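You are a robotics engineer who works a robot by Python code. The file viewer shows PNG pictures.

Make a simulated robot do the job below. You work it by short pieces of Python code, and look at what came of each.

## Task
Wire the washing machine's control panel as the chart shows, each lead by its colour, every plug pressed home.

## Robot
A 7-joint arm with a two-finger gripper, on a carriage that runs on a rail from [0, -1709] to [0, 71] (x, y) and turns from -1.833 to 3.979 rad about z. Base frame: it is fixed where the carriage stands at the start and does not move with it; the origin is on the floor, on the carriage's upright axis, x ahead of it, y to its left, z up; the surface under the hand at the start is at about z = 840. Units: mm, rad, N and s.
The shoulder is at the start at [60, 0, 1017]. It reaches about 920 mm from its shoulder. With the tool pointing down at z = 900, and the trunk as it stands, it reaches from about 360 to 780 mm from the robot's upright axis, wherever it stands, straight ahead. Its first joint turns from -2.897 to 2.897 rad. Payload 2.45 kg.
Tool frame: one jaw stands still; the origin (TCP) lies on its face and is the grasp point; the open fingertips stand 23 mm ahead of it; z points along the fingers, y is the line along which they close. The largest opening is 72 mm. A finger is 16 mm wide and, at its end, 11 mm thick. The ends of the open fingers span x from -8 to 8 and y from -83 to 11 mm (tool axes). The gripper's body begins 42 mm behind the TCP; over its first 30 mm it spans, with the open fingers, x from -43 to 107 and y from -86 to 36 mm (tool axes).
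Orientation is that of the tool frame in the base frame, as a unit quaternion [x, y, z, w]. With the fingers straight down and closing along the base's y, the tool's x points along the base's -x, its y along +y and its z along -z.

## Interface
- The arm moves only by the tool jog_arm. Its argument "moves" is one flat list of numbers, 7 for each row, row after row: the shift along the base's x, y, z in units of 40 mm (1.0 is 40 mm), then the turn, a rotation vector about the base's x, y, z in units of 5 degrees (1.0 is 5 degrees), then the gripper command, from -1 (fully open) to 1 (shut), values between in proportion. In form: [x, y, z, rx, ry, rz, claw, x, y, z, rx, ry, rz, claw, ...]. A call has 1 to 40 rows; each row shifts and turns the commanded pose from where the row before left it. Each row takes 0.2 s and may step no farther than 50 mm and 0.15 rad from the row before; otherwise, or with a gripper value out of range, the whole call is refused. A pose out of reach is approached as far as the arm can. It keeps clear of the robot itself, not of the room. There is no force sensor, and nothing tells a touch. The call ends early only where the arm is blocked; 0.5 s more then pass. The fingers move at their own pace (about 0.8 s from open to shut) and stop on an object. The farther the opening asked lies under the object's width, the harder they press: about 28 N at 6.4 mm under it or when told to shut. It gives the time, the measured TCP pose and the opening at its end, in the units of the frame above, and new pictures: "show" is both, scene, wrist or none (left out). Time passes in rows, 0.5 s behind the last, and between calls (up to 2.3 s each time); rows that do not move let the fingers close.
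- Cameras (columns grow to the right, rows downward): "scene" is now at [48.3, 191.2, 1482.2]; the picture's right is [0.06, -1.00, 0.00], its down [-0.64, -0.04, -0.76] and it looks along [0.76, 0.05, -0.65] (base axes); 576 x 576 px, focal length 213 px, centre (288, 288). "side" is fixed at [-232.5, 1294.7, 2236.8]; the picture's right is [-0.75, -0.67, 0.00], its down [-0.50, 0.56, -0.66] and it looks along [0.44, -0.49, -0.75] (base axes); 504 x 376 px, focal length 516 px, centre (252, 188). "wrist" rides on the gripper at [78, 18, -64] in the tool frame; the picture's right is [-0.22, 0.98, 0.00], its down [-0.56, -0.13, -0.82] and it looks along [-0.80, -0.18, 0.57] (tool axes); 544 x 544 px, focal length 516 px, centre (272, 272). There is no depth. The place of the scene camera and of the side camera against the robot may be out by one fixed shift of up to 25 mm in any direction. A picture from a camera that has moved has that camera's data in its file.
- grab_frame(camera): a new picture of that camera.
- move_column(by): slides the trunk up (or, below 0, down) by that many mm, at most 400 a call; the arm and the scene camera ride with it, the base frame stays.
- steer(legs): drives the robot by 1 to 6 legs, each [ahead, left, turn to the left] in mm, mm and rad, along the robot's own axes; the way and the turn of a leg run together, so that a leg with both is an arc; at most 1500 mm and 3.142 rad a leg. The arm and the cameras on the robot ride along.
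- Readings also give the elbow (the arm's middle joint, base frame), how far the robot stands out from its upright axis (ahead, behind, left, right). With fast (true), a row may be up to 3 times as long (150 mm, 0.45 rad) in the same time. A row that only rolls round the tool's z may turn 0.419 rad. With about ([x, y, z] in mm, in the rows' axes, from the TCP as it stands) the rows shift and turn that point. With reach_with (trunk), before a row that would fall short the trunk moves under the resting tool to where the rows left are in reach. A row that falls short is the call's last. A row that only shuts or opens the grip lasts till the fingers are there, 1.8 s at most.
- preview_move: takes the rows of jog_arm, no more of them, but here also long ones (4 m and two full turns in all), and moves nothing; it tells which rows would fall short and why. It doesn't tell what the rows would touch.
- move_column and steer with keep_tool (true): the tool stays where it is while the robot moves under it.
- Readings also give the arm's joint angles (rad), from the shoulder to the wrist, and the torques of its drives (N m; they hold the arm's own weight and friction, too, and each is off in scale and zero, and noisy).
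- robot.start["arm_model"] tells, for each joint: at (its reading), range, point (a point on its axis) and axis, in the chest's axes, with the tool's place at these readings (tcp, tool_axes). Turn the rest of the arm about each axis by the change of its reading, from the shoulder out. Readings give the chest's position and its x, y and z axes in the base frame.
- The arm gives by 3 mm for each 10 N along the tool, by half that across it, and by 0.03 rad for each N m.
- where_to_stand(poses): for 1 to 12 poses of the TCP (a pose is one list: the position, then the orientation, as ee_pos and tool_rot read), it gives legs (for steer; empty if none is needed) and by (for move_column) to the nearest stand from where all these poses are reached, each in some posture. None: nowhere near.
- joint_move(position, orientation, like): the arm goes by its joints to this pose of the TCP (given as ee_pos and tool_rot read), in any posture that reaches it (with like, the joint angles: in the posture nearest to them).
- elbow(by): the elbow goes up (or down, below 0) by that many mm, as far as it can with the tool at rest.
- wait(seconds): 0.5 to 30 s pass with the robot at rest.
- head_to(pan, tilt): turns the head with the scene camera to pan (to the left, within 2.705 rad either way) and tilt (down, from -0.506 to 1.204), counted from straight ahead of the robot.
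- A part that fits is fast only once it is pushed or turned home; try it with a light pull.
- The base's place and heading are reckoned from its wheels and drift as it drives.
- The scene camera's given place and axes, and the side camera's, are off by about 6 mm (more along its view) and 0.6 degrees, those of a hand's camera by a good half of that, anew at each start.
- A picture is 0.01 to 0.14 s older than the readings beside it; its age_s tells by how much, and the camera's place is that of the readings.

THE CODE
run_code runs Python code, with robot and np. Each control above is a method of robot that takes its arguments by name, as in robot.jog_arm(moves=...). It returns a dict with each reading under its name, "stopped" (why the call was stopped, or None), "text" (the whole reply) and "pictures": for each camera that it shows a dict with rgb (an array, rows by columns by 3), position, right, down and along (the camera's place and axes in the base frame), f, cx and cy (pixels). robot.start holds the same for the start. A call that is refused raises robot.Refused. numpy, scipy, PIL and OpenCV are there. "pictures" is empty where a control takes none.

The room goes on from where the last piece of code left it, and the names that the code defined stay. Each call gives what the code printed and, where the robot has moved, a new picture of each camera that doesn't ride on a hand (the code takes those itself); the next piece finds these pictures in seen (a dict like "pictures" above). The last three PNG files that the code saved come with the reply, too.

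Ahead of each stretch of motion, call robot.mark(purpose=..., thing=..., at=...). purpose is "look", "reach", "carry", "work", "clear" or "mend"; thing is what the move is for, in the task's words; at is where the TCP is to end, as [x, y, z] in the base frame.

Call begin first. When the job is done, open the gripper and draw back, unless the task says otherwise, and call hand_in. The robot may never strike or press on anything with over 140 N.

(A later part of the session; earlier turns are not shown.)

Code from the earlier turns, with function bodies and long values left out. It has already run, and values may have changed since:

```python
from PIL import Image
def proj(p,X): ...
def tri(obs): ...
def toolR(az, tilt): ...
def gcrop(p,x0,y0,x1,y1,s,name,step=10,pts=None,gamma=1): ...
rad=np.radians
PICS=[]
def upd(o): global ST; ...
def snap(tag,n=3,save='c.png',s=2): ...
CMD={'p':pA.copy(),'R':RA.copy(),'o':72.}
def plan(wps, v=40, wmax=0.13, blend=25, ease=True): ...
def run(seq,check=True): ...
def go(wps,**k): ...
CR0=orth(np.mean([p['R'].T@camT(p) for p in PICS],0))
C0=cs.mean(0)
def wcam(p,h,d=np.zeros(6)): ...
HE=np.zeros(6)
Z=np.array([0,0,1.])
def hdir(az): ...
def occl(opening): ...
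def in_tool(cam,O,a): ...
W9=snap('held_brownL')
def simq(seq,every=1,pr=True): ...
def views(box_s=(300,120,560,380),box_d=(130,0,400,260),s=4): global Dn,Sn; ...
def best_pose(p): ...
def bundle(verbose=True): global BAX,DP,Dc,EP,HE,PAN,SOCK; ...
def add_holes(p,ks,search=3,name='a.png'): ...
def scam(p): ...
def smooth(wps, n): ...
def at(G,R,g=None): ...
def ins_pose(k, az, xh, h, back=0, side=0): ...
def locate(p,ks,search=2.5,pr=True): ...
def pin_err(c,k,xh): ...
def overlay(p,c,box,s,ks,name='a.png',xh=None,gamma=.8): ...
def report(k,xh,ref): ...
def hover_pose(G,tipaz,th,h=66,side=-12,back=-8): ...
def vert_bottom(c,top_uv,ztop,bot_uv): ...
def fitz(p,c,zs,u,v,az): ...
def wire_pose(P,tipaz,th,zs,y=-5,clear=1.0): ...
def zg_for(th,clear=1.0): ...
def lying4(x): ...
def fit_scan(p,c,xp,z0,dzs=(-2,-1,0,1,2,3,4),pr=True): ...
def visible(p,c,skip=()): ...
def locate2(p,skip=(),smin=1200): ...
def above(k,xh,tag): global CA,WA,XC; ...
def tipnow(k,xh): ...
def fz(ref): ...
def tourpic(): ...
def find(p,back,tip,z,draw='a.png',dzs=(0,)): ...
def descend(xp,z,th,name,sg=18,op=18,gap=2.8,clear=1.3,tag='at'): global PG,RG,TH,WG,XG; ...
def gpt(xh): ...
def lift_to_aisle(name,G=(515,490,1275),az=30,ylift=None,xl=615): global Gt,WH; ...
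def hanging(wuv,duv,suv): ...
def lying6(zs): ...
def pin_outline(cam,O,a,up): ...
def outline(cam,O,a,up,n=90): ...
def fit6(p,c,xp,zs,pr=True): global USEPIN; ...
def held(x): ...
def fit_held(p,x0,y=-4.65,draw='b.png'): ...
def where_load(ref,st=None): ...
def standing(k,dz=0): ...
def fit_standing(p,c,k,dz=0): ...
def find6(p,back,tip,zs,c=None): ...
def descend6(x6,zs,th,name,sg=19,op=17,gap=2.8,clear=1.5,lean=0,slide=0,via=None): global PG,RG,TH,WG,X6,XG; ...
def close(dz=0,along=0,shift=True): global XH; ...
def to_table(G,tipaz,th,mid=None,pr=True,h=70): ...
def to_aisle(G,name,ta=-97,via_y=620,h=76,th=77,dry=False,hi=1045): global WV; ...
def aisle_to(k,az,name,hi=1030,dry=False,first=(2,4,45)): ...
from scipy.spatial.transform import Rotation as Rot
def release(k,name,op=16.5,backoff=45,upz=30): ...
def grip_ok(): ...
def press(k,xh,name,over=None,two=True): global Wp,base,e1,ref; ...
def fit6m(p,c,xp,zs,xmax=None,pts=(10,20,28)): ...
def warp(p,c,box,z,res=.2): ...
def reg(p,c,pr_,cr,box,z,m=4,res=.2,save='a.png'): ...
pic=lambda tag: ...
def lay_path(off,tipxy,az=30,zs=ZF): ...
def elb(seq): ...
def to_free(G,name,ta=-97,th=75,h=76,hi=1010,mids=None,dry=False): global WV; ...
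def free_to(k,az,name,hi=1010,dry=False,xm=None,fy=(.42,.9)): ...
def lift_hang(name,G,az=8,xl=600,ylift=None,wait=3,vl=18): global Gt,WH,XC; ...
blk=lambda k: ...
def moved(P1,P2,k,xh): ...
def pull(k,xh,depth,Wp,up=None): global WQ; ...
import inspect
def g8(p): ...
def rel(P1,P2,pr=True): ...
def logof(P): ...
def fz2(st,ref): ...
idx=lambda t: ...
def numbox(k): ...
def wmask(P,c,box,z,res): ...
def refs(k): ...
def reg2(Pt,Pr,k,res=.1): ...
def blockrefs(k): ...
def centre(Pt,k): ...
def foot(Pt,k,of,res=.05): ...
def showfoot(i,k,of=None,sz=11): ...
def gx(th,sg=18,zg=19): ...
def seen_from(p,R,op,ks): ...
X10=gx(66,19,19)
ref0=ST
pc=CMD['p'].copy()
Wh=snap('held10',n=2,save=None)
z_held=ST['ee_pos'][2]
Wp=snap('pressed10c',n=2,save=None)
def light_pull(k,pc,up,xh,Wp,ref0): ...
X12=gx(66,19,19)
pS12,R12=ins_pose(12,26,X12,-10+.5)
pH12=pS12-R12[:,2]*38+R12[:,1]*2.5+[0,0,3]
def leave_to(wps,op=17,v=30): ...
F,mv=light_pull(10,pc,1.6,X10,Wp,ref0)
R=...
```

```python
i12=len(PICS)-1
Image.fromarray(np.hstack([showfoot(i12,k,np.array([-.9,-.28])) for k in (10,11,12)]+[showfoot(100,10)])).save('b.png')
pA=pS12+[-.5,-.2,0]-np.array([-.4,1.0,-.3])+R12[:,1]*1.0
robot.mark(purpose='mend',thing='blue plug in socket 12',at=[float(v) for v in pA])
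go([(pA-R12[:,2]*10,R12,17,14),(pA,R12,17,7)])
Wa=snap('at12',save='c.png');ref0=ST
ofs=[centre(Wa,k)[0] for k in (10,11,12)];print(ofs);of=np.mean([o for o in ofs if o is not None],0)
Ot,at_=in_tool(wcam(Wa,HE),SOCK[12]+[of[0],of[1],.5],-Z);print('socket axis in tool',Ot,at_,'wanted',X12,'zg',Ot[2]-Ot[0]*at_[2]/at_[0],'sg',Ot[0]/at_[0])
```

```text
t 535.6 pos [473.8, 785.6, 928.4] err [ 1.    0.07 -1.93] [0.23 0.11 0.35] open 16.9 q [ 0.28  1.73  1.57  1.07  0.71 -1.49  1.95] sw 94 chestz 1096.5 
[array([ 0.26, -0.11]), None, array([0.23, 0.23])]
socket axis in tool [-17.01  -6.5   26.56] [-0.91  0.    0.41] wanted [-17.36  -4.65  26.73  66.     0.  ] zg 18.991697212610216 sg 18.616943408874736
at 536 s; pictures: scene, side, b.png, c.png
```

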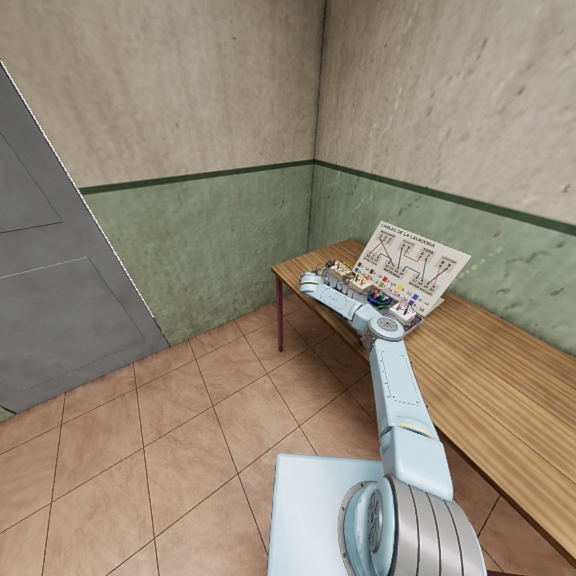

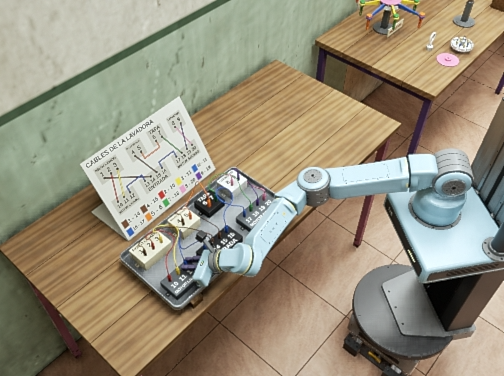

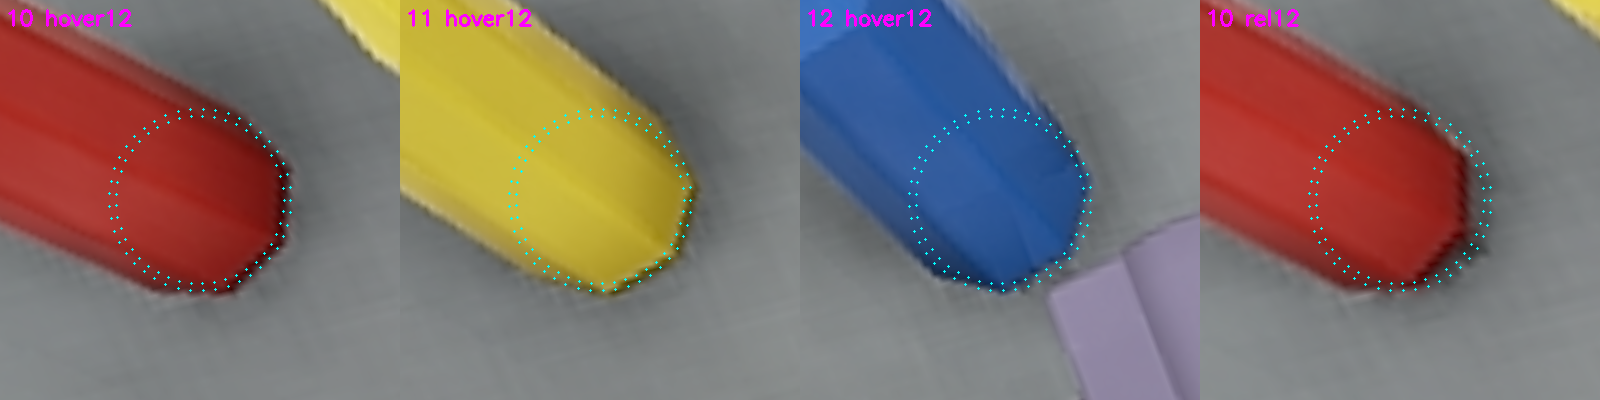

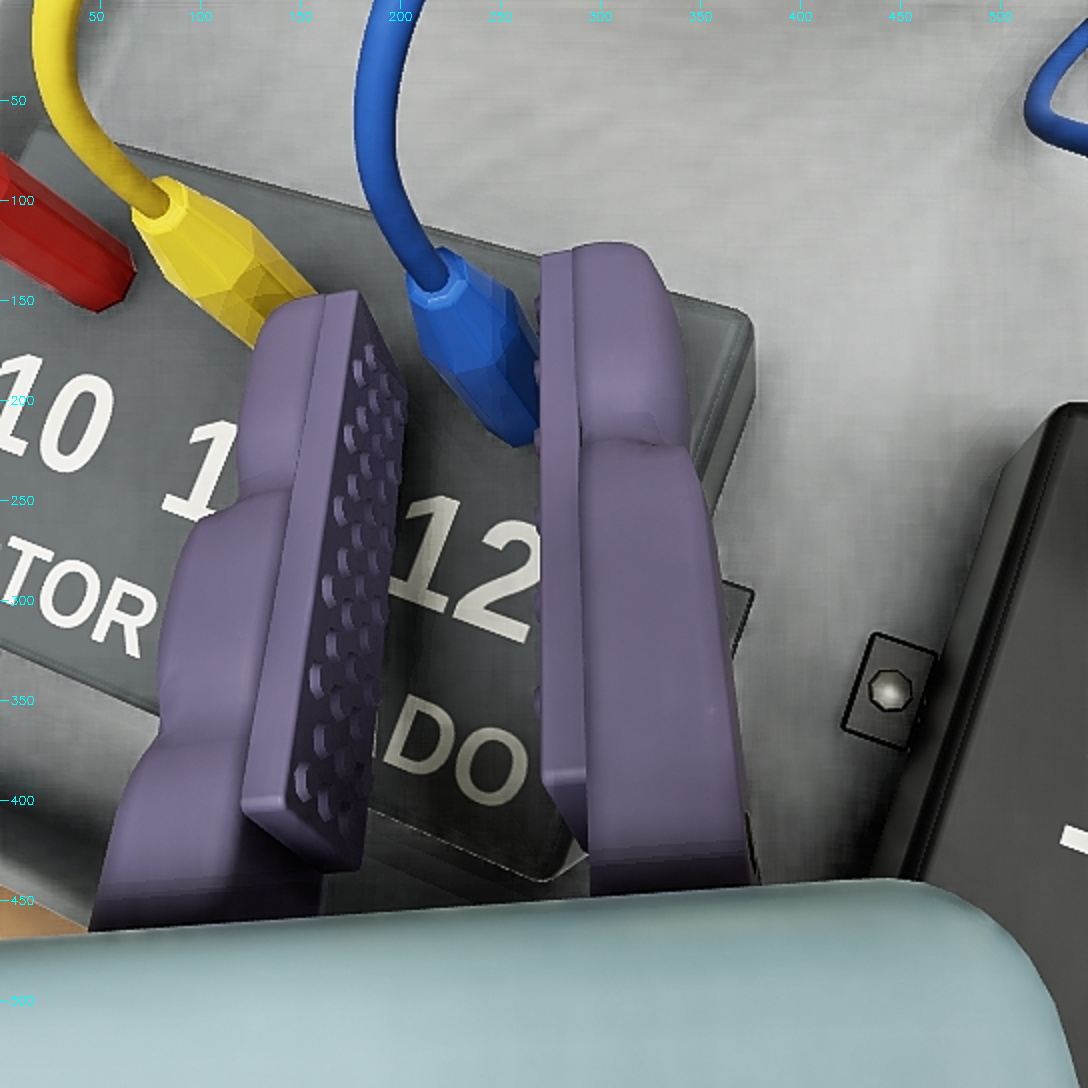

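```python
R=CMD['R'];pc=CMD['p']-R[:,1]*1.6
robot.mark(purpose='mend',thing='blue plug in socket 12',at=[float(v) for v in pc-[0,0,1]])
run([(pc,R,17),(pc,R,0),(pc,R,0)],check=False);print('F',fz(ref0));Wh=snap('held12',n=2,save=None)
go([(pc-[0,0,12],None,0,4)],ease=False);print('Fz',fz(ref0))
Wp=snap('pressed12c',n=2,save=None);print(moved(Wh,Wp,12,X12),moved2(Wh,Wp,12,X12));where_load(ref0)
def cam_at(t,R):
    M=R@Rot.from_rotvec(HE[3:]).as_matrix()@CR0;o=dict(Wp);o.update(position=np.array(t,float)+R@(C0+HE[:3]),right=M[:,0],down=M[:,1],along=M[:,2]);return o
def seen_from(p,R,op,ks):
    c=cam_at(p,R);m=occl(op);out=[]
    for k in ks:
        uv=proj(c,SOCK[k]);v=SOCK[k]-c['position'];ok=14<uv[0]<530 and 25<uv[1]<425 and not m[int(uv[1])-10:int(uv[1])+12,max(0,int(uv[0])-12):int(uv[0])+12].any()
        if ok: out.append((k,uv.round().astype(int).tolist(),round(np.linalg.norm(v)),round(np.degrees(np.arctan2(np.hypot(v[0],v[1]),-v[2])))))
    return out
for p_,az,th in [((420,560,985),28,80),((430,520,1000),28,82),((440,470,1010),25,84),((460,440,1020),25,80),((480,420,1015),25,78),((430,500,1020),15,85)]:
    print(p_,az,th,seen_from(p_,toolR(rad(az),rad(th)),60,[5,6,7,8,9,14,15,16,17,18,19,20]))
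```

```text
t 536.7 pos [472.4, 789.0, 929.7] err [ 0.3   2.03 -0.63] [ 0.27 -0.04  0.36] open 9.4 q [ 0.28  1.73  1.57  1.06  0.71 -1.49  1.95] sw 94 chestz 1096.5 
F 0.977880259309874
t 537.6 pos [470.1, 787.3, 928.2] err [-2.    0.33  9.87] [ 0.82 -1.03  0.29] open 9.4 q [ 0.28  1.73  1.56  1.06  0.68 -1.48  1.96] sw 94 chestz 1096.0 
Fz -23.052143378602295
(array([ 0.04, -0.04, -0.4 ]), array([ 0.64, -1.01,  0.02])) (array([ 0.  , -0.02, -0.4 ]), array([ 0.57, -0.99, -0.01]))
0 [  0.91   1.15 -21.88] 1.7 | 20 [  0.52   1.29 -23.13] 2.0 | 40 [ -0.06   1.33 -24.33] 7.1 | 60 [ -0.89   1.18 -25.39] 18.7 | 80 [ -2.     0.78 -26.21] 38.4 | 100 [ -3.39   0.09 -26.65] 67.9 | 120 [ -5.02  -0.87 -26.6 ] 108.0 | [ 0.11 17.56 -5.65 -0.81  3.62  1.29 -0.03]
(420, 560, 985) 28 80 [(14, [126, 121], 251, 49), (15, [184, 136], 232, 45), (16, [249, 153], 216, 40), (17, [457, 208], 192, 31)]
(430, 520, 1000) 28 82 [(14, [71, 151], 285, 51), (15, [120, 165], 263, 48), (16, [174, 181], 244, 43), (18, [424, 255], 201, 28), (19, [514, 282], 200, 27)]
(440, 470, 1010) 25 84 [(6, [235, 53], 310, 54), (7, [288, 58], 296, 52), (8, [439, 54], 265, 50), (9, [514, 61], 262, 50), (16, [82, 207], 279, 48), (17, [227, 246], 230, 36), (20, [448, 306], 205, 25)]
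(460, 440, 1020) 25 80 [(6, [172, 58], 318, 52), (7, [222, 65], 301, 49), (8, [360, 67], 262, 46), (9, [429, 76], 256, 44), (17, [157, 257], 247, 36), (18, [216, 276], 231, 30)]
(480, 420, 1015) 25 78 [(6, [118, 60], 316, 52), (7, [167, 68], 296, 50), (8, [301, 73], 252, 44), (9, [369, 83], 242, 42), (17, [95, 270], 250, 38), (18, [153, 290], 232, 33), (19, [217, 311], 218, 26)]
(430, 500, 1020) 15 85 [(5, [103, 69], 344, 59), (6, [239, 84], 311, 52), (7, [294, 84], 301, 50), (8, [445, 62], 281, 50), (9, [518, 60], 282, 51), (15, [62, 247], 287, 47), (16, [115, 253], 268, 43), (19, [425, 285], 221, 28), (20, [510, 293], 222, 29)]
at 538 s; pictures: scene, side
```

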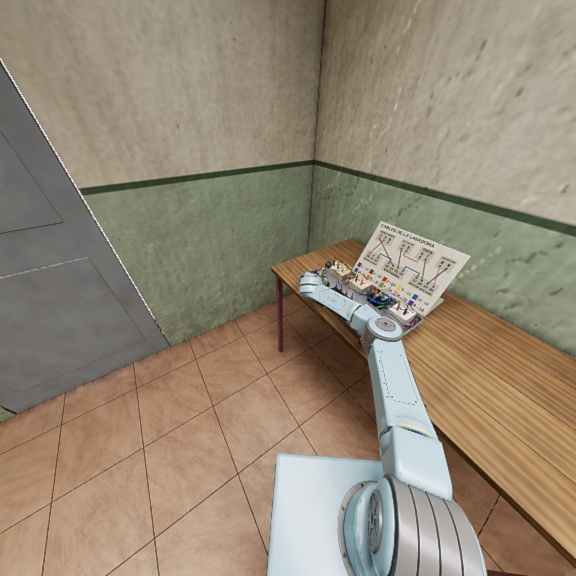

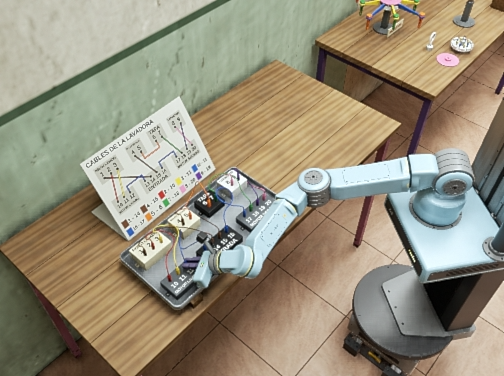

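```python
robot.mark(purpose='work',thing='blue plug in socket 12',at=[float(v) for v in pc])
F,mv=light_pull(12,pc,0.6,X12,Wp,ref0)
assert mv<.35
R=CMD['R'];pl=np.array([436,492,1018.]);Rl=toolR(rad(17),rad(84));print(seen_from(pl,Rl,66,[5,6,7,8,9,14,15,16,17,18,19,20]))
seq=leave_to([([424,738,980],toolR(rad(25),rad(72)),30),([420,620,1012],toolR(rad(21),rad(79)),66),(pl,Rl,66)],v=42)
qs=np.array(simq(seq,pr=False));print(qs.min(0).round(2),qs.max(0).round(2),elb(seq)[:,2].min())
assert qs[:,3].max()<2.5 and qs[:,6].max()<2.9 and qs[:,5].min()>-2.75
robot.mark(purpose='clear',thing='blue plug in socket 12',at=[float(v) for v in pl])
run(seq);upd(robot.wait(seconds=.5));WR=snap('lookR',n=8,save='c.png');iR=len(PICS)-1
for k in (5,6,7,8,9,15,16,17,19,20):
    of,sd,n=centre(WR,k)
    if of is None: print(k,'no ref');continue
    al,la,tn=foot(WR,k,of);print(k,'n',n,of,sd,'along',round(al,2),'across',round(la,2),'tan',round(tn,2),'gap',round(al/tn,2))
```

```text
t 538.2 pos [470.6, 787.7, 928.7] err [-1.5   0.73 -2.23] [ 0.1  -0.18  0.22] open 9.4 q [ 0.28  1.72  1.56  1.06  0.71 -1.49  1.95] sw 94 chestz 1095.9 
pull 1.3 moved [ 0.   -0.04  0.18] [ 0.02 -0.1   0.26]
[(5, [96, 59], 344, 59), (6, [232, 78], 308, 52), (7, [286, 79], 297, 50), (8, [439, 61], 274, 49), (9, [513, 61], 274, 49), (15, [48, 240], 289, 48), (16, [100, 247], 269, 44), (19, [407, 290], 216, 26), (20, [492, 302], 217, 26)]
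[ 0.27  1.69  1.49  1.06  0.72 -2.55  1.95] [ 0.9   1.72  1.56  2.22  0.97 -1.49  2.61] 1033.8567796635757
t 541.3 pos [436.6, 494.7, 1017.5] err [ 0.6  2.7 -0.5] [-0.1  0.3  0.6] open 66.1 q [ 0.91  1.88  1.62  2.22  0.78 -2.47  2.33] sw 106 chestz 1094.6 
5 n 4 [-0.46  0.46] [0.07 0.06] along 0.15 across -0.04 tan 1.63 gap 0.09
6 n 4 [-0.11  0.9 ] [0.08 0.11] along 0.57 across 1.02 tan 1.26 gap 0.46
7 n 8 [-0.17  0.9 ] [0.09 0.13] along -0.53 across -0.13 tan 1.18 gap -0.45
8 no ref
9 no ref
15 n 6 [-0.39  0.89] [0.1  0.08] along 0.02 across 0.27 tan 1.09 gap 0.02
16 n 14 [-0.38  0.86] [0.09 0.14] along -0.28 across 0.03 tan 0.95 gap -0.29
17 n 10 [-0.24  1.05] [0.09 0.2 ] along -0.26 across 0.26 tan 0.61 gap -0.43
19 n 12 [-0.28  0.78] [0.08 0.13] along -0.44 across 0.01 tan 0.48 gap -0.92
20 n 7 [-0.25  0.66] [0.05 0.09] along -0.73 across -0.1 tan 0.49 gap -1.49
at 542 s; pictures: scene, side, c.png
```

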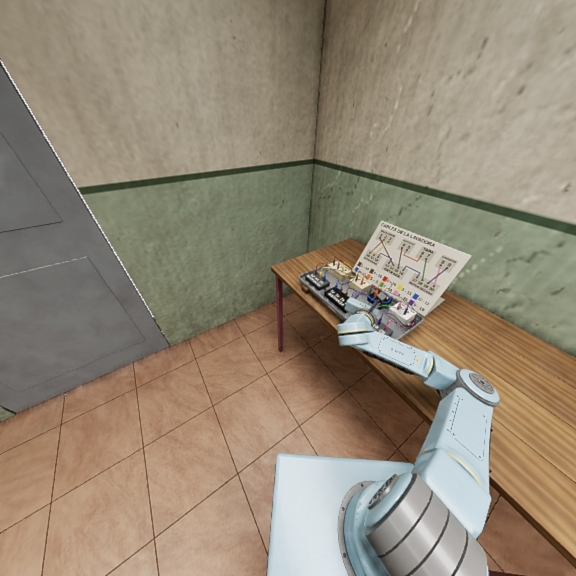

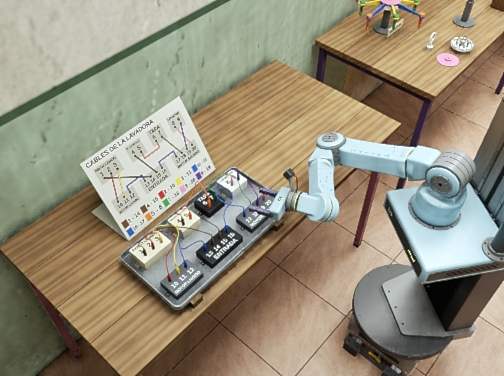

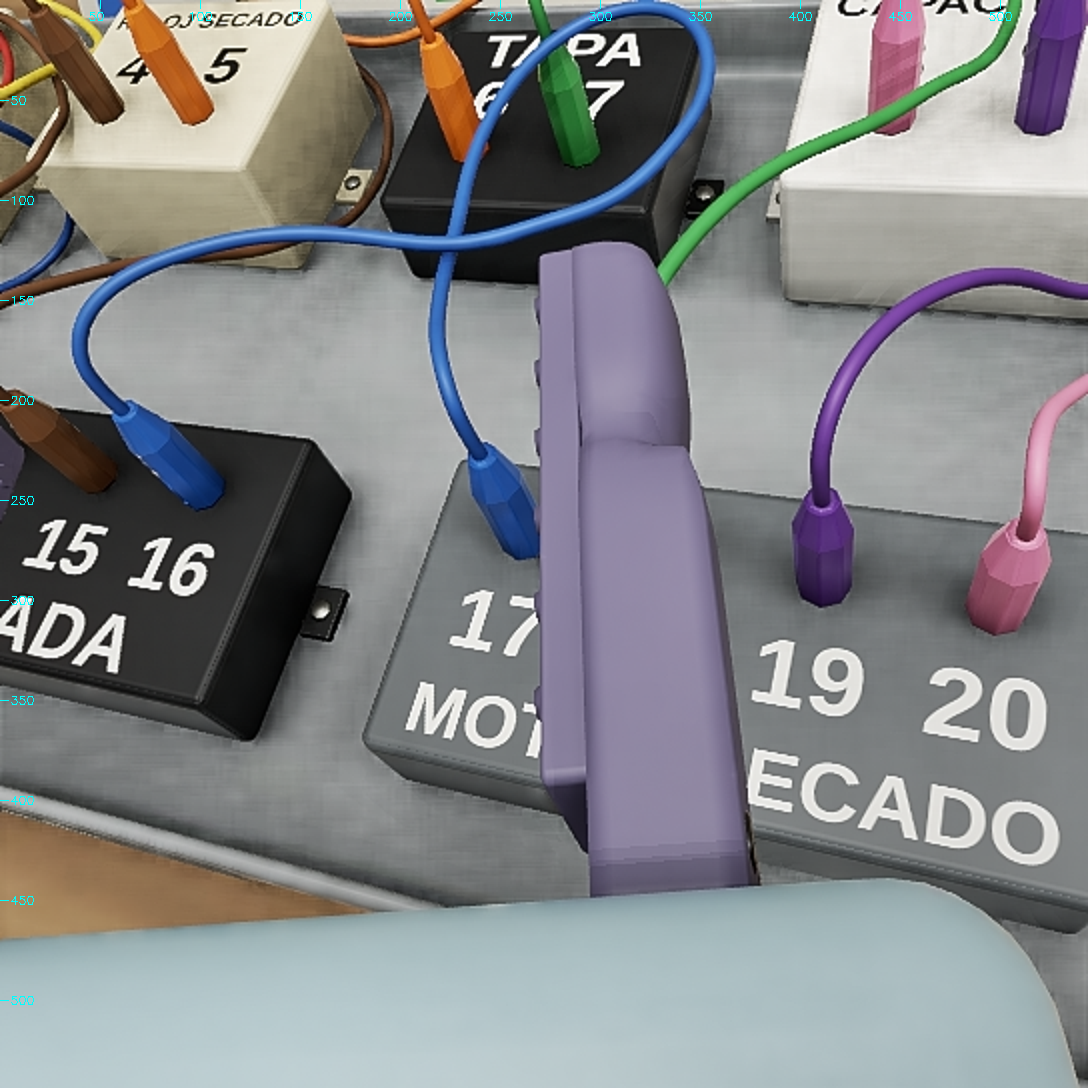

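```python
of=np.array([-.2,.7])
for k in (4,5,7,8,9): print(k,np.round(foot(WR,k,of),2),fit_standing(WR,wcam(WR,HE),k,0))
gcrop(WR,410,0,544,110,9,'c.png',step=20)
Image.fromarray(np.hstack([showfoot(iR,k,of) for k in (8,9,7)]+[showfoot(iR,16,np.array([-.38,.86]))])).save('b.png')
```

```text
4 [-0.32 -0.    1.77] (array([-0.47,  0.76, -1.69,  0.91,  1.33]), np.float64(5.9021106805900585))
5 [-0.21  0.    1.63] (array([-0.08,  0.97, -3.88,  0.96,  0.68]), np.float64(7.6030057558332915))
7 [-0.43  0.04  1.18] (array([-0.21,  0.94, 18.94,  1.37, -1.08]), np.float64(5.688380740153823))
8 [-0.25 -0.15  1.16] (array([-0.27,  0.72, 62.41, -0.84,  0.32]), np.float64(4.638469433895521))
9 [0.53 0.17 1.16] (array([ 0.88,  0.8 , -5.16,  3.09, -2.73]), np.float64(6.562718789953251))
at 542 s; pictures: c.png, b.png
```

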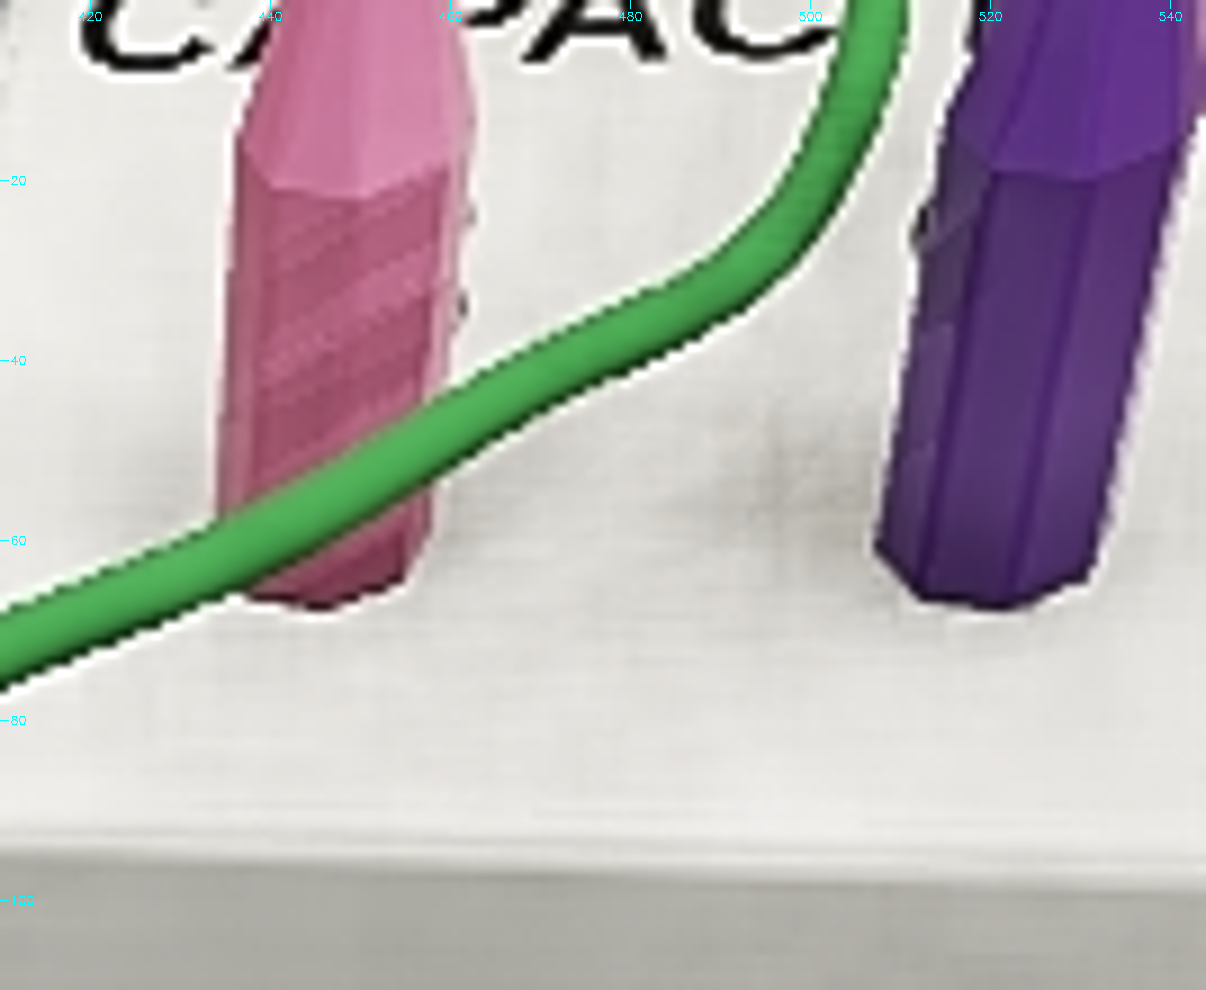

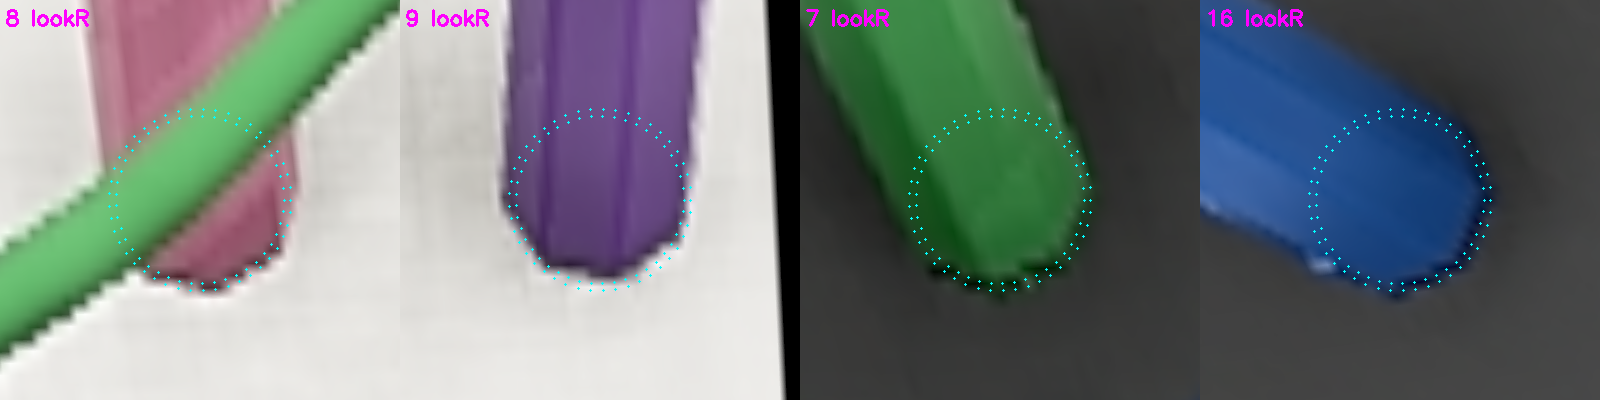

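```python
cR=wcam(WR,HE);P9=PICS[158];c9=wcam(P9,HE)
def poly(L,n=25): L=np.array(L,float);return np.vstack([np.linspace(a,b,n) for a,b in zip(L,L[1:])])
curve9=poly([(130,68),(160,58),(190,46),(208,32),(222,17),(237,0)])
for uv in [(380,88),(420,67),(450,53),(480,38),(500,20),(507,3)]:
    b=min(((lambda X,e:(np.abs(np.ravel(e)).sum(),tuple(X.round())))(*tri([(cR,*uv),(c9,*w)])) for w in curve9));print(uv,b)
th9=42;az9=22;X9=gx(th9,18,18.5)
pS9,R9=ins_pose(9,az9,X9,-10+.6);pH9=pS9-R9[:,2]*42+R9[:,1]*2
seq=plan([([500,452,1030],toolR(rad(20),rad(62)),17),(pH9-R9[:,2]*20+[0,0,6],R9,17,30),(pH9,R9,17,16)],v=40,wmax=.13);simq(seq+[(pS9,R9,17)]);print(elb(seq)[-1])
```

```text
(380, 88) (np.float64(0.0), (np.float64(659.0), np.float64(522.0), np.float64(844.0)))
(420, 67) (np.float64(0.0), (np.float64(604.0), np.float64(490.0), np.float64(910.0)))
(450, 53) (np.float64(7.699999999999999), (np.float64(604.0), np.float64(477.0), np.float64(920.0)))
(480, 38) (np.float64(16.6), (np.float64(596.0), np.float64(466.0), np.float64(935.0)))
(500, 20) (np.float64(11.5), (np.float64(592.0), np.float64(459.0), np.float64(946.0)))
(507, 3) (np.float64(0.0), (np.float64(578.0), np.float64(457.0), np.float64(963.0)))
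0 [ 445.7   485.94 1019.82] [ 0.93  1.86  1.65  2.22  0.85 -2.45  2.32] 0.0 0.07 
1 [ 465.1   473.81 1023.46] [ 0.98  1.83  1.7   2.21  0.97 -2.36  2.26] 0.0 0.12 
2 [ 484.5   461.69 1027.09] [ 1.03  1.79  1.75  2.18  1.09 -2.26  2.18] 0.0 0.12 
3 [ 503.5   449.77 1028.19] [ 1.07  1.76  1.79  2.14  1.2  -2.16  2.09] 0.0 0.11 
4 [ 520.88  438.7  1019.21] [ 1.11  1.74  1.81  2.08  1.29 -2.08  2.  ] 0.0 0.09 
5 [ 538.26  427.63 1010.23] [ 1.14  1.72  1.82  2.01  1.39 -2.01  1.91] 0.0 0.1 
6 [ 553.47  419.57 1000.56] [ 1.15  1.72  1.83  1.93  1.46 -1.97  1.82] 0.0 0.09 
7 [560.7  422.49 988.39] [ 1.15  1.73  1.81  1.91  1.42 -1.93  1.79] 0.0 0.04 
8 [564.32 423.95 982.31] [ 1.15  1.74  1.8   1.9   1.4  -1.91  1.78] 0.0 0.02 
9 [589.63 436.33 951.1 ] [ 1.12  1.78  1.76  1.79  1.3  -1.8   1.68] 0.0 0.12 
[ 435.96   63.15 1034.12]
at 542 s; pictures: none, as the robot has not moved
```

```python
az9=33;pS9,R9=ins_pose(9,az9,X9,-10+.6);pH9=pS9-R9[:,2]*46+R9[:,1]*2
seq=plan([([502,446,1032],toolR(rad(25),rad(62)),16),(pH9-R9[:,2]*18+[0,0,6],R9,16,30),(pH9,R9,16,16)],v=40,wmax=.13);qs=np.array(simq(seq+[(pS9,R9,16)],pr=False));print(qs.min(0).round(2),qs.max(0).round(2),elb(seq)[:,2].min())
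assert elb(seq)[:,2].min()>1000
robot.mark(purpose='mend',thing='purple plug in socket 9',at=[float(v) for v in pH9])
run(seq);W9=snap('hover9',n=4,save='c.png');print(ST['elbow'])
for k in (8,9): print(k,centre(W9,k),fit_standing(W9,wcam(W9,HE),k,0))
```

```text
[ 0.94  1.71  1.65  1.79  0.83 -2.42  1.41] [ 1.22  1.86  1.83  2.23  1.46 -1.61  2.3 ] 979.9292089034848
Traceback (most recent call last):
  File "code246", line 3, in <module>
    assert elb(seq)[:,2].min()>1000
           ^^^^^^^^^^^^^^^^^^^^^^^^
AssertionError
at 542 s; pictures: none, as the robot has not moved
```

```python
robot.mark(purpose='mend',thing='purple plug in socket 9',at=[float(v) for v in pH9])
print(ST['elbow']);upd(robot.elbow(by=100));print(ST['elbow'],ST['ee_pos'],ST['joint angles'])
seq=plan([([502,446,1032],toolR(rad(25),rad(62)),16),(pH9-R9[:,2]*18+[0,0,6],R9,16,30),(pH9,R9,16,16)],v=40,wmax=.13);qs=np.array(simq(seq+[(pS9,R9,16)],pr=False));print(qs.min(0).round(2),qs.max(0).round(2),elb(seq)[:,2].min())
assert elb(seq)[:,2].min()>1000 and qs[:,6].max()<2.9
run(seq);W9=snap('hover9',n=4,save='c.png');print(ST['elbow'])
for k in (8,9): print(k,centre(W9,k),fit_standing(W9,wcam(W9,HE),k,0))
```

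```text
[424.1, 159.7, 972.4]
[440.5, 165.0, 1062.1] [436.9, 494.9, 1017.0] [0.895, 1.634, 1.429, 2.218, 1.014, -2.525, 2.697]
[ 0.93  1.48  1.45  1.8   1.02 -2.43  1.49] [ 1.26  1.61  1.61  2.23  1.43 -1.35  2.62] 1074.3806925845904
t 545.2 pos [566.6, 417.6, 983.7] err [-0.19  1.4  -1.58] [-0.07  0.2   0.09] open 15.8 q [ 1.24  1.47  1.54  1.91  1.38 -1.36  1.56] sw 84 chestz 1095.5 
[432.9, 27.7, 1137.0]
8 (None, None, 0) (array([-0.64, -0.52, 32.13,  0.01,  0.81]), np.float64(3.9980443223810225))
9 (array([-0.61, -0.52]), array([0.05, 0.08]), 4) (array([-0.57, -0.3 , 31.33, -0.36, -2.11]), np.float64(4.134204393475742))
at 545 s; pictures: scene, side, c.png
```

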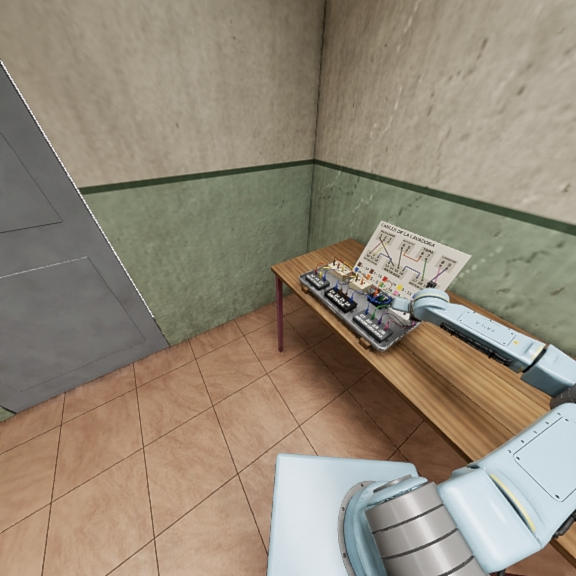

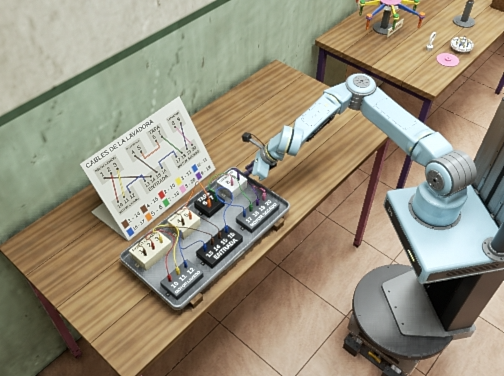

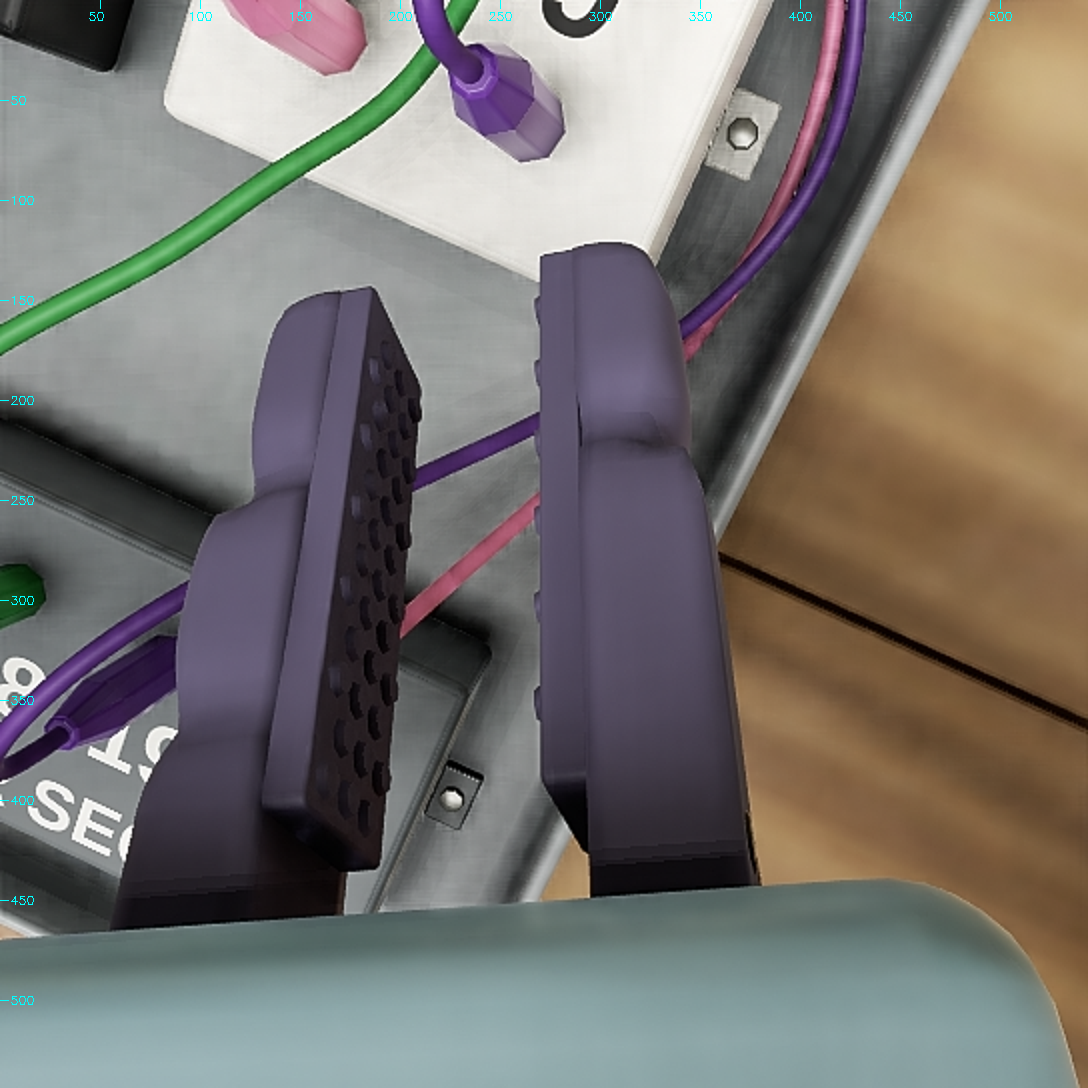

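```python
c9=wcam(W9,HE);curveR=poly([(333,135),(350,110),(380,88),(420,67),(450,53),(480,38),(500,20),(507,3)],20)
for uv in [(50,143),(100,115),(150,80),(190,52),(210,33),(233,3)]:
    b=min(((lambda X,e:(float(np.abs(np.ravel(e)).sum()),tuple(X)))(*tri([(c9,*uv),(cR,*w)])) for w in curveR));X=np.array(b[1]);print(uv,round(b[0],1),X.round(),'in tool at grip',(R9.T@(X-pS9)).round(1))
```

```text
(50, 143) 0.6 [558. 481. 953.] in tool at grip [ -0.8 -57.   -3. ]
(100, 115) 0.6 [569. 472. 949.] in tool at grip [  0.4 -43.7   2.6]
(150, 80) 0.0 [582. 465. 944.] in tool at grip [  1.7 -31.   11.2]
(190, 52) 0.0 [592. 458. 945.] in tool at grip [  5.6 -19.1  13.2]
(210, 33) 5.5 [598. 457. 940.] in tool at grip [  5.8 -14.9  20.5]
(233, 3) 6.9 [608. 456. 932.] in tool at grip [ 6.6 -9.3 31.2]
at 545 s; pictures: none, as the robot has not moved
```

```python
az9=74;X9=gx(th9,17,19.5);pS9,R9=ins_pose(9,az9,X9,-10+.6)
for X in [(569,472,949),(582,465,944),(592,458,945),(598,457,940),(608,456,932)]: print((R9.T@(np.array(X)-pS9)).round(1))
pA=pS9+[-.6,-.5,0]-np.array([0,.8,-.5])+R9[:,1]*1.3
seq=plan([(pA-R9[:,2]*40,R9,16),(pA-R9[:,2]*11,R9,16,14),(pA,R9,16,7)],v=30,wmax=.14);qs=np.array(simq(seq,pr=False));print(len(seq),qs.min(0).round(2),qs.max(0).round(2),elb(seq)[:,2].min())
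assert elb(seq)[:,2].min()>1000 and qs[:,4].max()<2.8
robot.mark(purpose='mend',thing='purple plug in socket 9',at=[float(v) for v in pA])
run(seq);Wa=snap('at9',save='c.png');ref0=ST
ofs=[centre(Wa,k)[0] for k in (8,9)];print(ofs);ofs=[o for o in ofs if o is not None];of=np.mean(ofs,0) if ofs else np.zeros(2)
Ot,at_=in_tool(wcam(Wa,HE),SOCK[9]+[of[0],of[1],.6],-Z);print('socket axis in tool',Ot,at_,'wanted',X9,'zg',Ot[2]-Ot[0]*at_[2]/at_[0],'sg',Ot[0]/at_[0])
```

```text
[ 21.3 -41.2  21.7]
[ 15.6 -26.8  23.3]
[ 13.4 -15.2  19.9]
[10.5 -9.2 24.1]
[ 6.5  0.7 31.2]
10 [ 1.26  1.47  1.48  1.6   1.38 -1.29  0.18] [ 1.33  1.52  1.54  1.9   1.93 -0.87  1.45] 1112.8380849132386
t 547.7 pos [599.9, 429.1, 951.0] err [-0.99 -0.7  -0.34] [0.13 0.23 0.16] open 15.8 q [ 1.26  1.67  1.66  1.6   1.81 -1.09  0.24] sw 98 chestz 1096.6 
[array([-0.02, -0.69]), None]
socket axis in tool [-9.96 -4.73 32.77] [-0.67  0.01  0.74] wanted [-11.38  -4.65  32.13  42.     0.  ] zg 21.748994382976857 sg 14.850055104916743
at 548 s; pictures: scene, side, c.png
```

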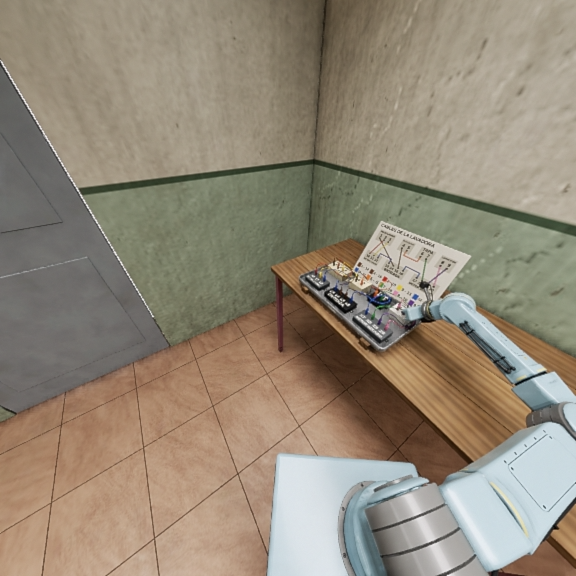

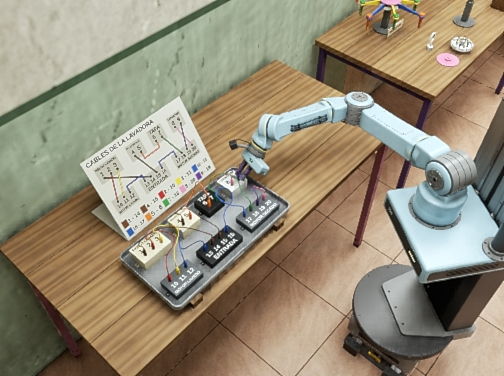

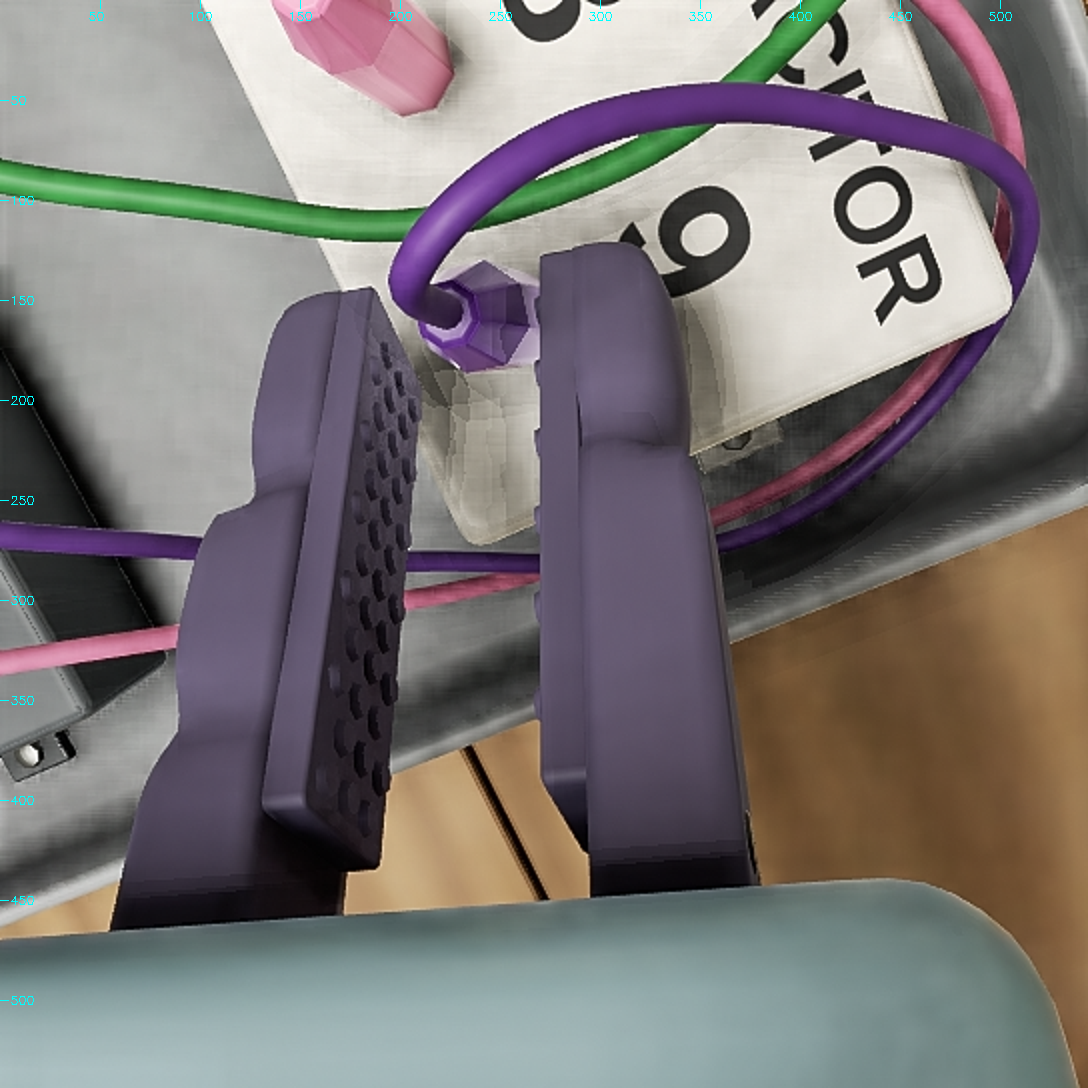

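```python
src=inspect.getsource(rel).replace('def rel(P1,P2,pr=True):','def rel2(P1,P2,regs,k):').replace('SOCK[4]','SOCK[k]')
src='\n'.join(l for l in src.split('\n') if not l.strip().startswith('regs='));src+='\n    return r.x[:3]';exec(src)
regs9=[((335,90,385,160),918.75),((410,88,480,180),918.75),((245,0,305,38),918.75),((0,360,50,410),877),((185,30,235,75),921),((50,300,95,375),900)]
R=CMD['R'];pc=CMD['p']+hdir(rad(az9))*2.2+[0,0,.5]
robot.mark(purpose='mend',thing='purple plug in socket 9',at=[float(v) for v in pc-[0,0,1]])
run([(pc,R,16),(pc,R,0),(pc,R,0)],check=False);print('F',fz(ref0));Wh=snap('held9',n=2,save=None)
go([(pc-[0,0,10.5],None,0,4)],ease=False);print('Fz',fz(ref0))
Wp=snap('pressed9c',n=2,save=None);rel2(Wh,Wp,regs9,9);print(moved2(Wh,Wp,9,X9))
Image.fromarray(np.hstack([gcrop(p,0,0,544,440,1.5,None,step=50) for p in (Wh,Wp)])).save('b.png')
```

```text
t 548.6 pos [599.6, 431.7, 950.8] err [-1.89 -0.21 -1.04] [0.12 0.35 0.3 ] open 9.2 q [ 1.26  1.67  1.66  1.6   1.81 -1.09  0.24] sw 98 chestz 1096.6 
F -0.5066516758777094
t 549.6 pos [600.0, 431.7, 950.8] err [-1.49 -0.21  9.46] [ 0.94 -0.07  0.18] open 9.2 q [ 1.26  1.68  1.66  1.6   1.79 -1.07  0.24] sw 98 chestz 1096.4 
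Fz -21.633632499702273
41 [ 0.13 -0.13 -0.26] [ 0.98 -0.32 -0.04] med res 0.49 by readings [ 0.82 -0.42 -0.12]
(array([ 0.18, -0.13, -0.71]), array([ 0.83, -0.42, -0.09]))
at 550 s; pictures: scene, side, b.png
```

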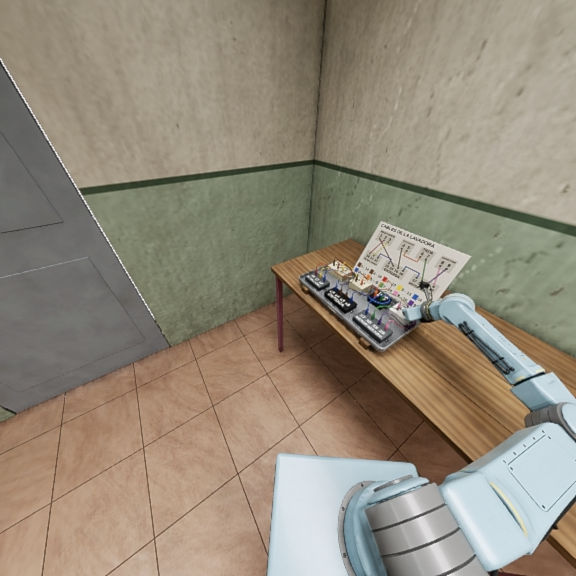

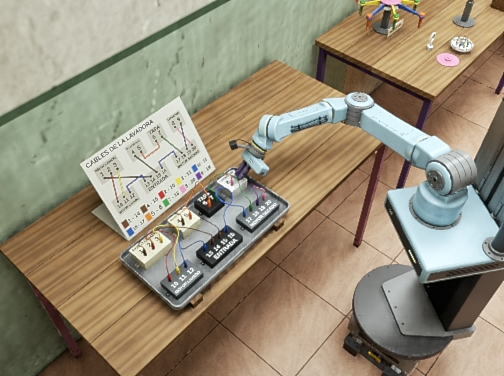

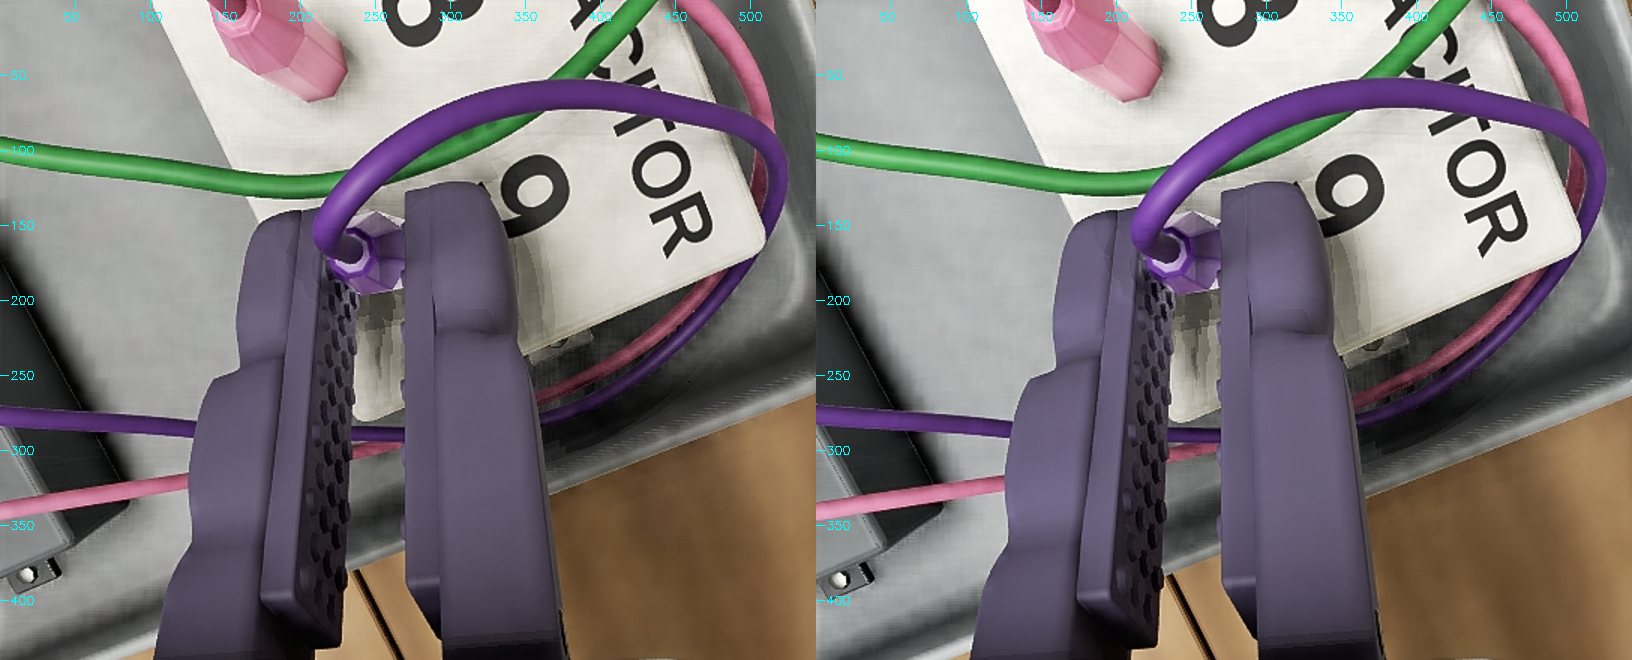

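```python
robot.mark(purpose='work',thing='purple plug in socket 9',at=[float(v) for v in pc])
go([(pc+[0,0,.9],None,0,7)],ease=False);F=fz(ref0);WQ=snap('pulled9z',n=2,save=None);print('pull',F);d_=rel2(Wp,WQ,regs9,9);print(moved2(Wp,WQ,9,X9))
assert d_[2]<.35
pe=np.array([572,305,1020.]);Re=toolR(rad(72),rad(80));print(seen_from(pe,Re,72,[7,8,9]))
seq=leave_to([([588,375,1000],toolR(rad(73),rad(56)),30),(pe,Re,72)],op=16,v=38)
qs=np.array(simq(seq,pr=False));print(qs.min(0).round(2),qs.max(0).round(2),elb(seq)[:,2].min())
assert elb(seq)[:,2].min()>980 and qs[:,3].max()<2.52 and qs[:,4].max()<2.8
robot.mark(purpose='clear',thing='purple plug in socket 9',at=[float(v) for v in pe])
run(seq);upd(robot.wait(seconds=.5));WE=snap('end',n=6,save='c.png');iE=len(PICS)-1
for k in (7,8,9):
    of,sd,n=centre(WE,k)
    if of is None: print(k,'no ref');continue
    al,la,tn=foot(WE,k,of);print(k,'n',n,of,sd,'along',round(al,2),'across',round(la,2),'tan',round(tn,2),'gap',round(al/tn,2))
views(box_s=(290,215,470,365),box_d=(110,150,300,320),s=6)
```

```text
t 550.2 pos [600.5, 432.9, 951.1] err [-0.99  0.99 -1.64] [0.01 0.14 0.21] open 9.2 q [ 1.26  1.66  1.65  1.6   1.81 -1.08  0.24] sw 97 chestz 1096.5 
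pull 1.1002772681104396
47 [0.04 0.06 0.06] [-0.5   0.18 -0.01] med res 0.71 by readings [-0.93  0.21  0.03]
(array([-0.05,  0.06,  0.35]), array([-0.94,  0.21,  0.01]))
[(8, [250, 44], 288, 50), (9, [271, 85], 264, 46)]
[ 1.26  1.63  1.58  1.59  1.76 -1.11 -0.4 ] [ 1.71  1.72  1.68  1.93  1.98 -0.31  0.25] 1035.9232698905591
t 552.9 pos [570.6, 306.9, 1019.0] err [-1.4  1.9 -1. ] [-0.15  0.14  0.14] open 71.4 q [ 1.7   1.89  1.75  1.93  1.82 -0.55 -0.21] sw 110 chestz 1096.4 
7 no ref
8 n 3 [-0.92  0.03] [0.07 0.12] along -0.04 across 0.34 tan 1.2 gap -0.03
9 n 4 [-1.01  0.13] [0.09 0.03] along 0.79 across 0.19 tan 1.02 gap 0.77
at 553 s; pictures: scene, side, c.png, a.png, b.png
```

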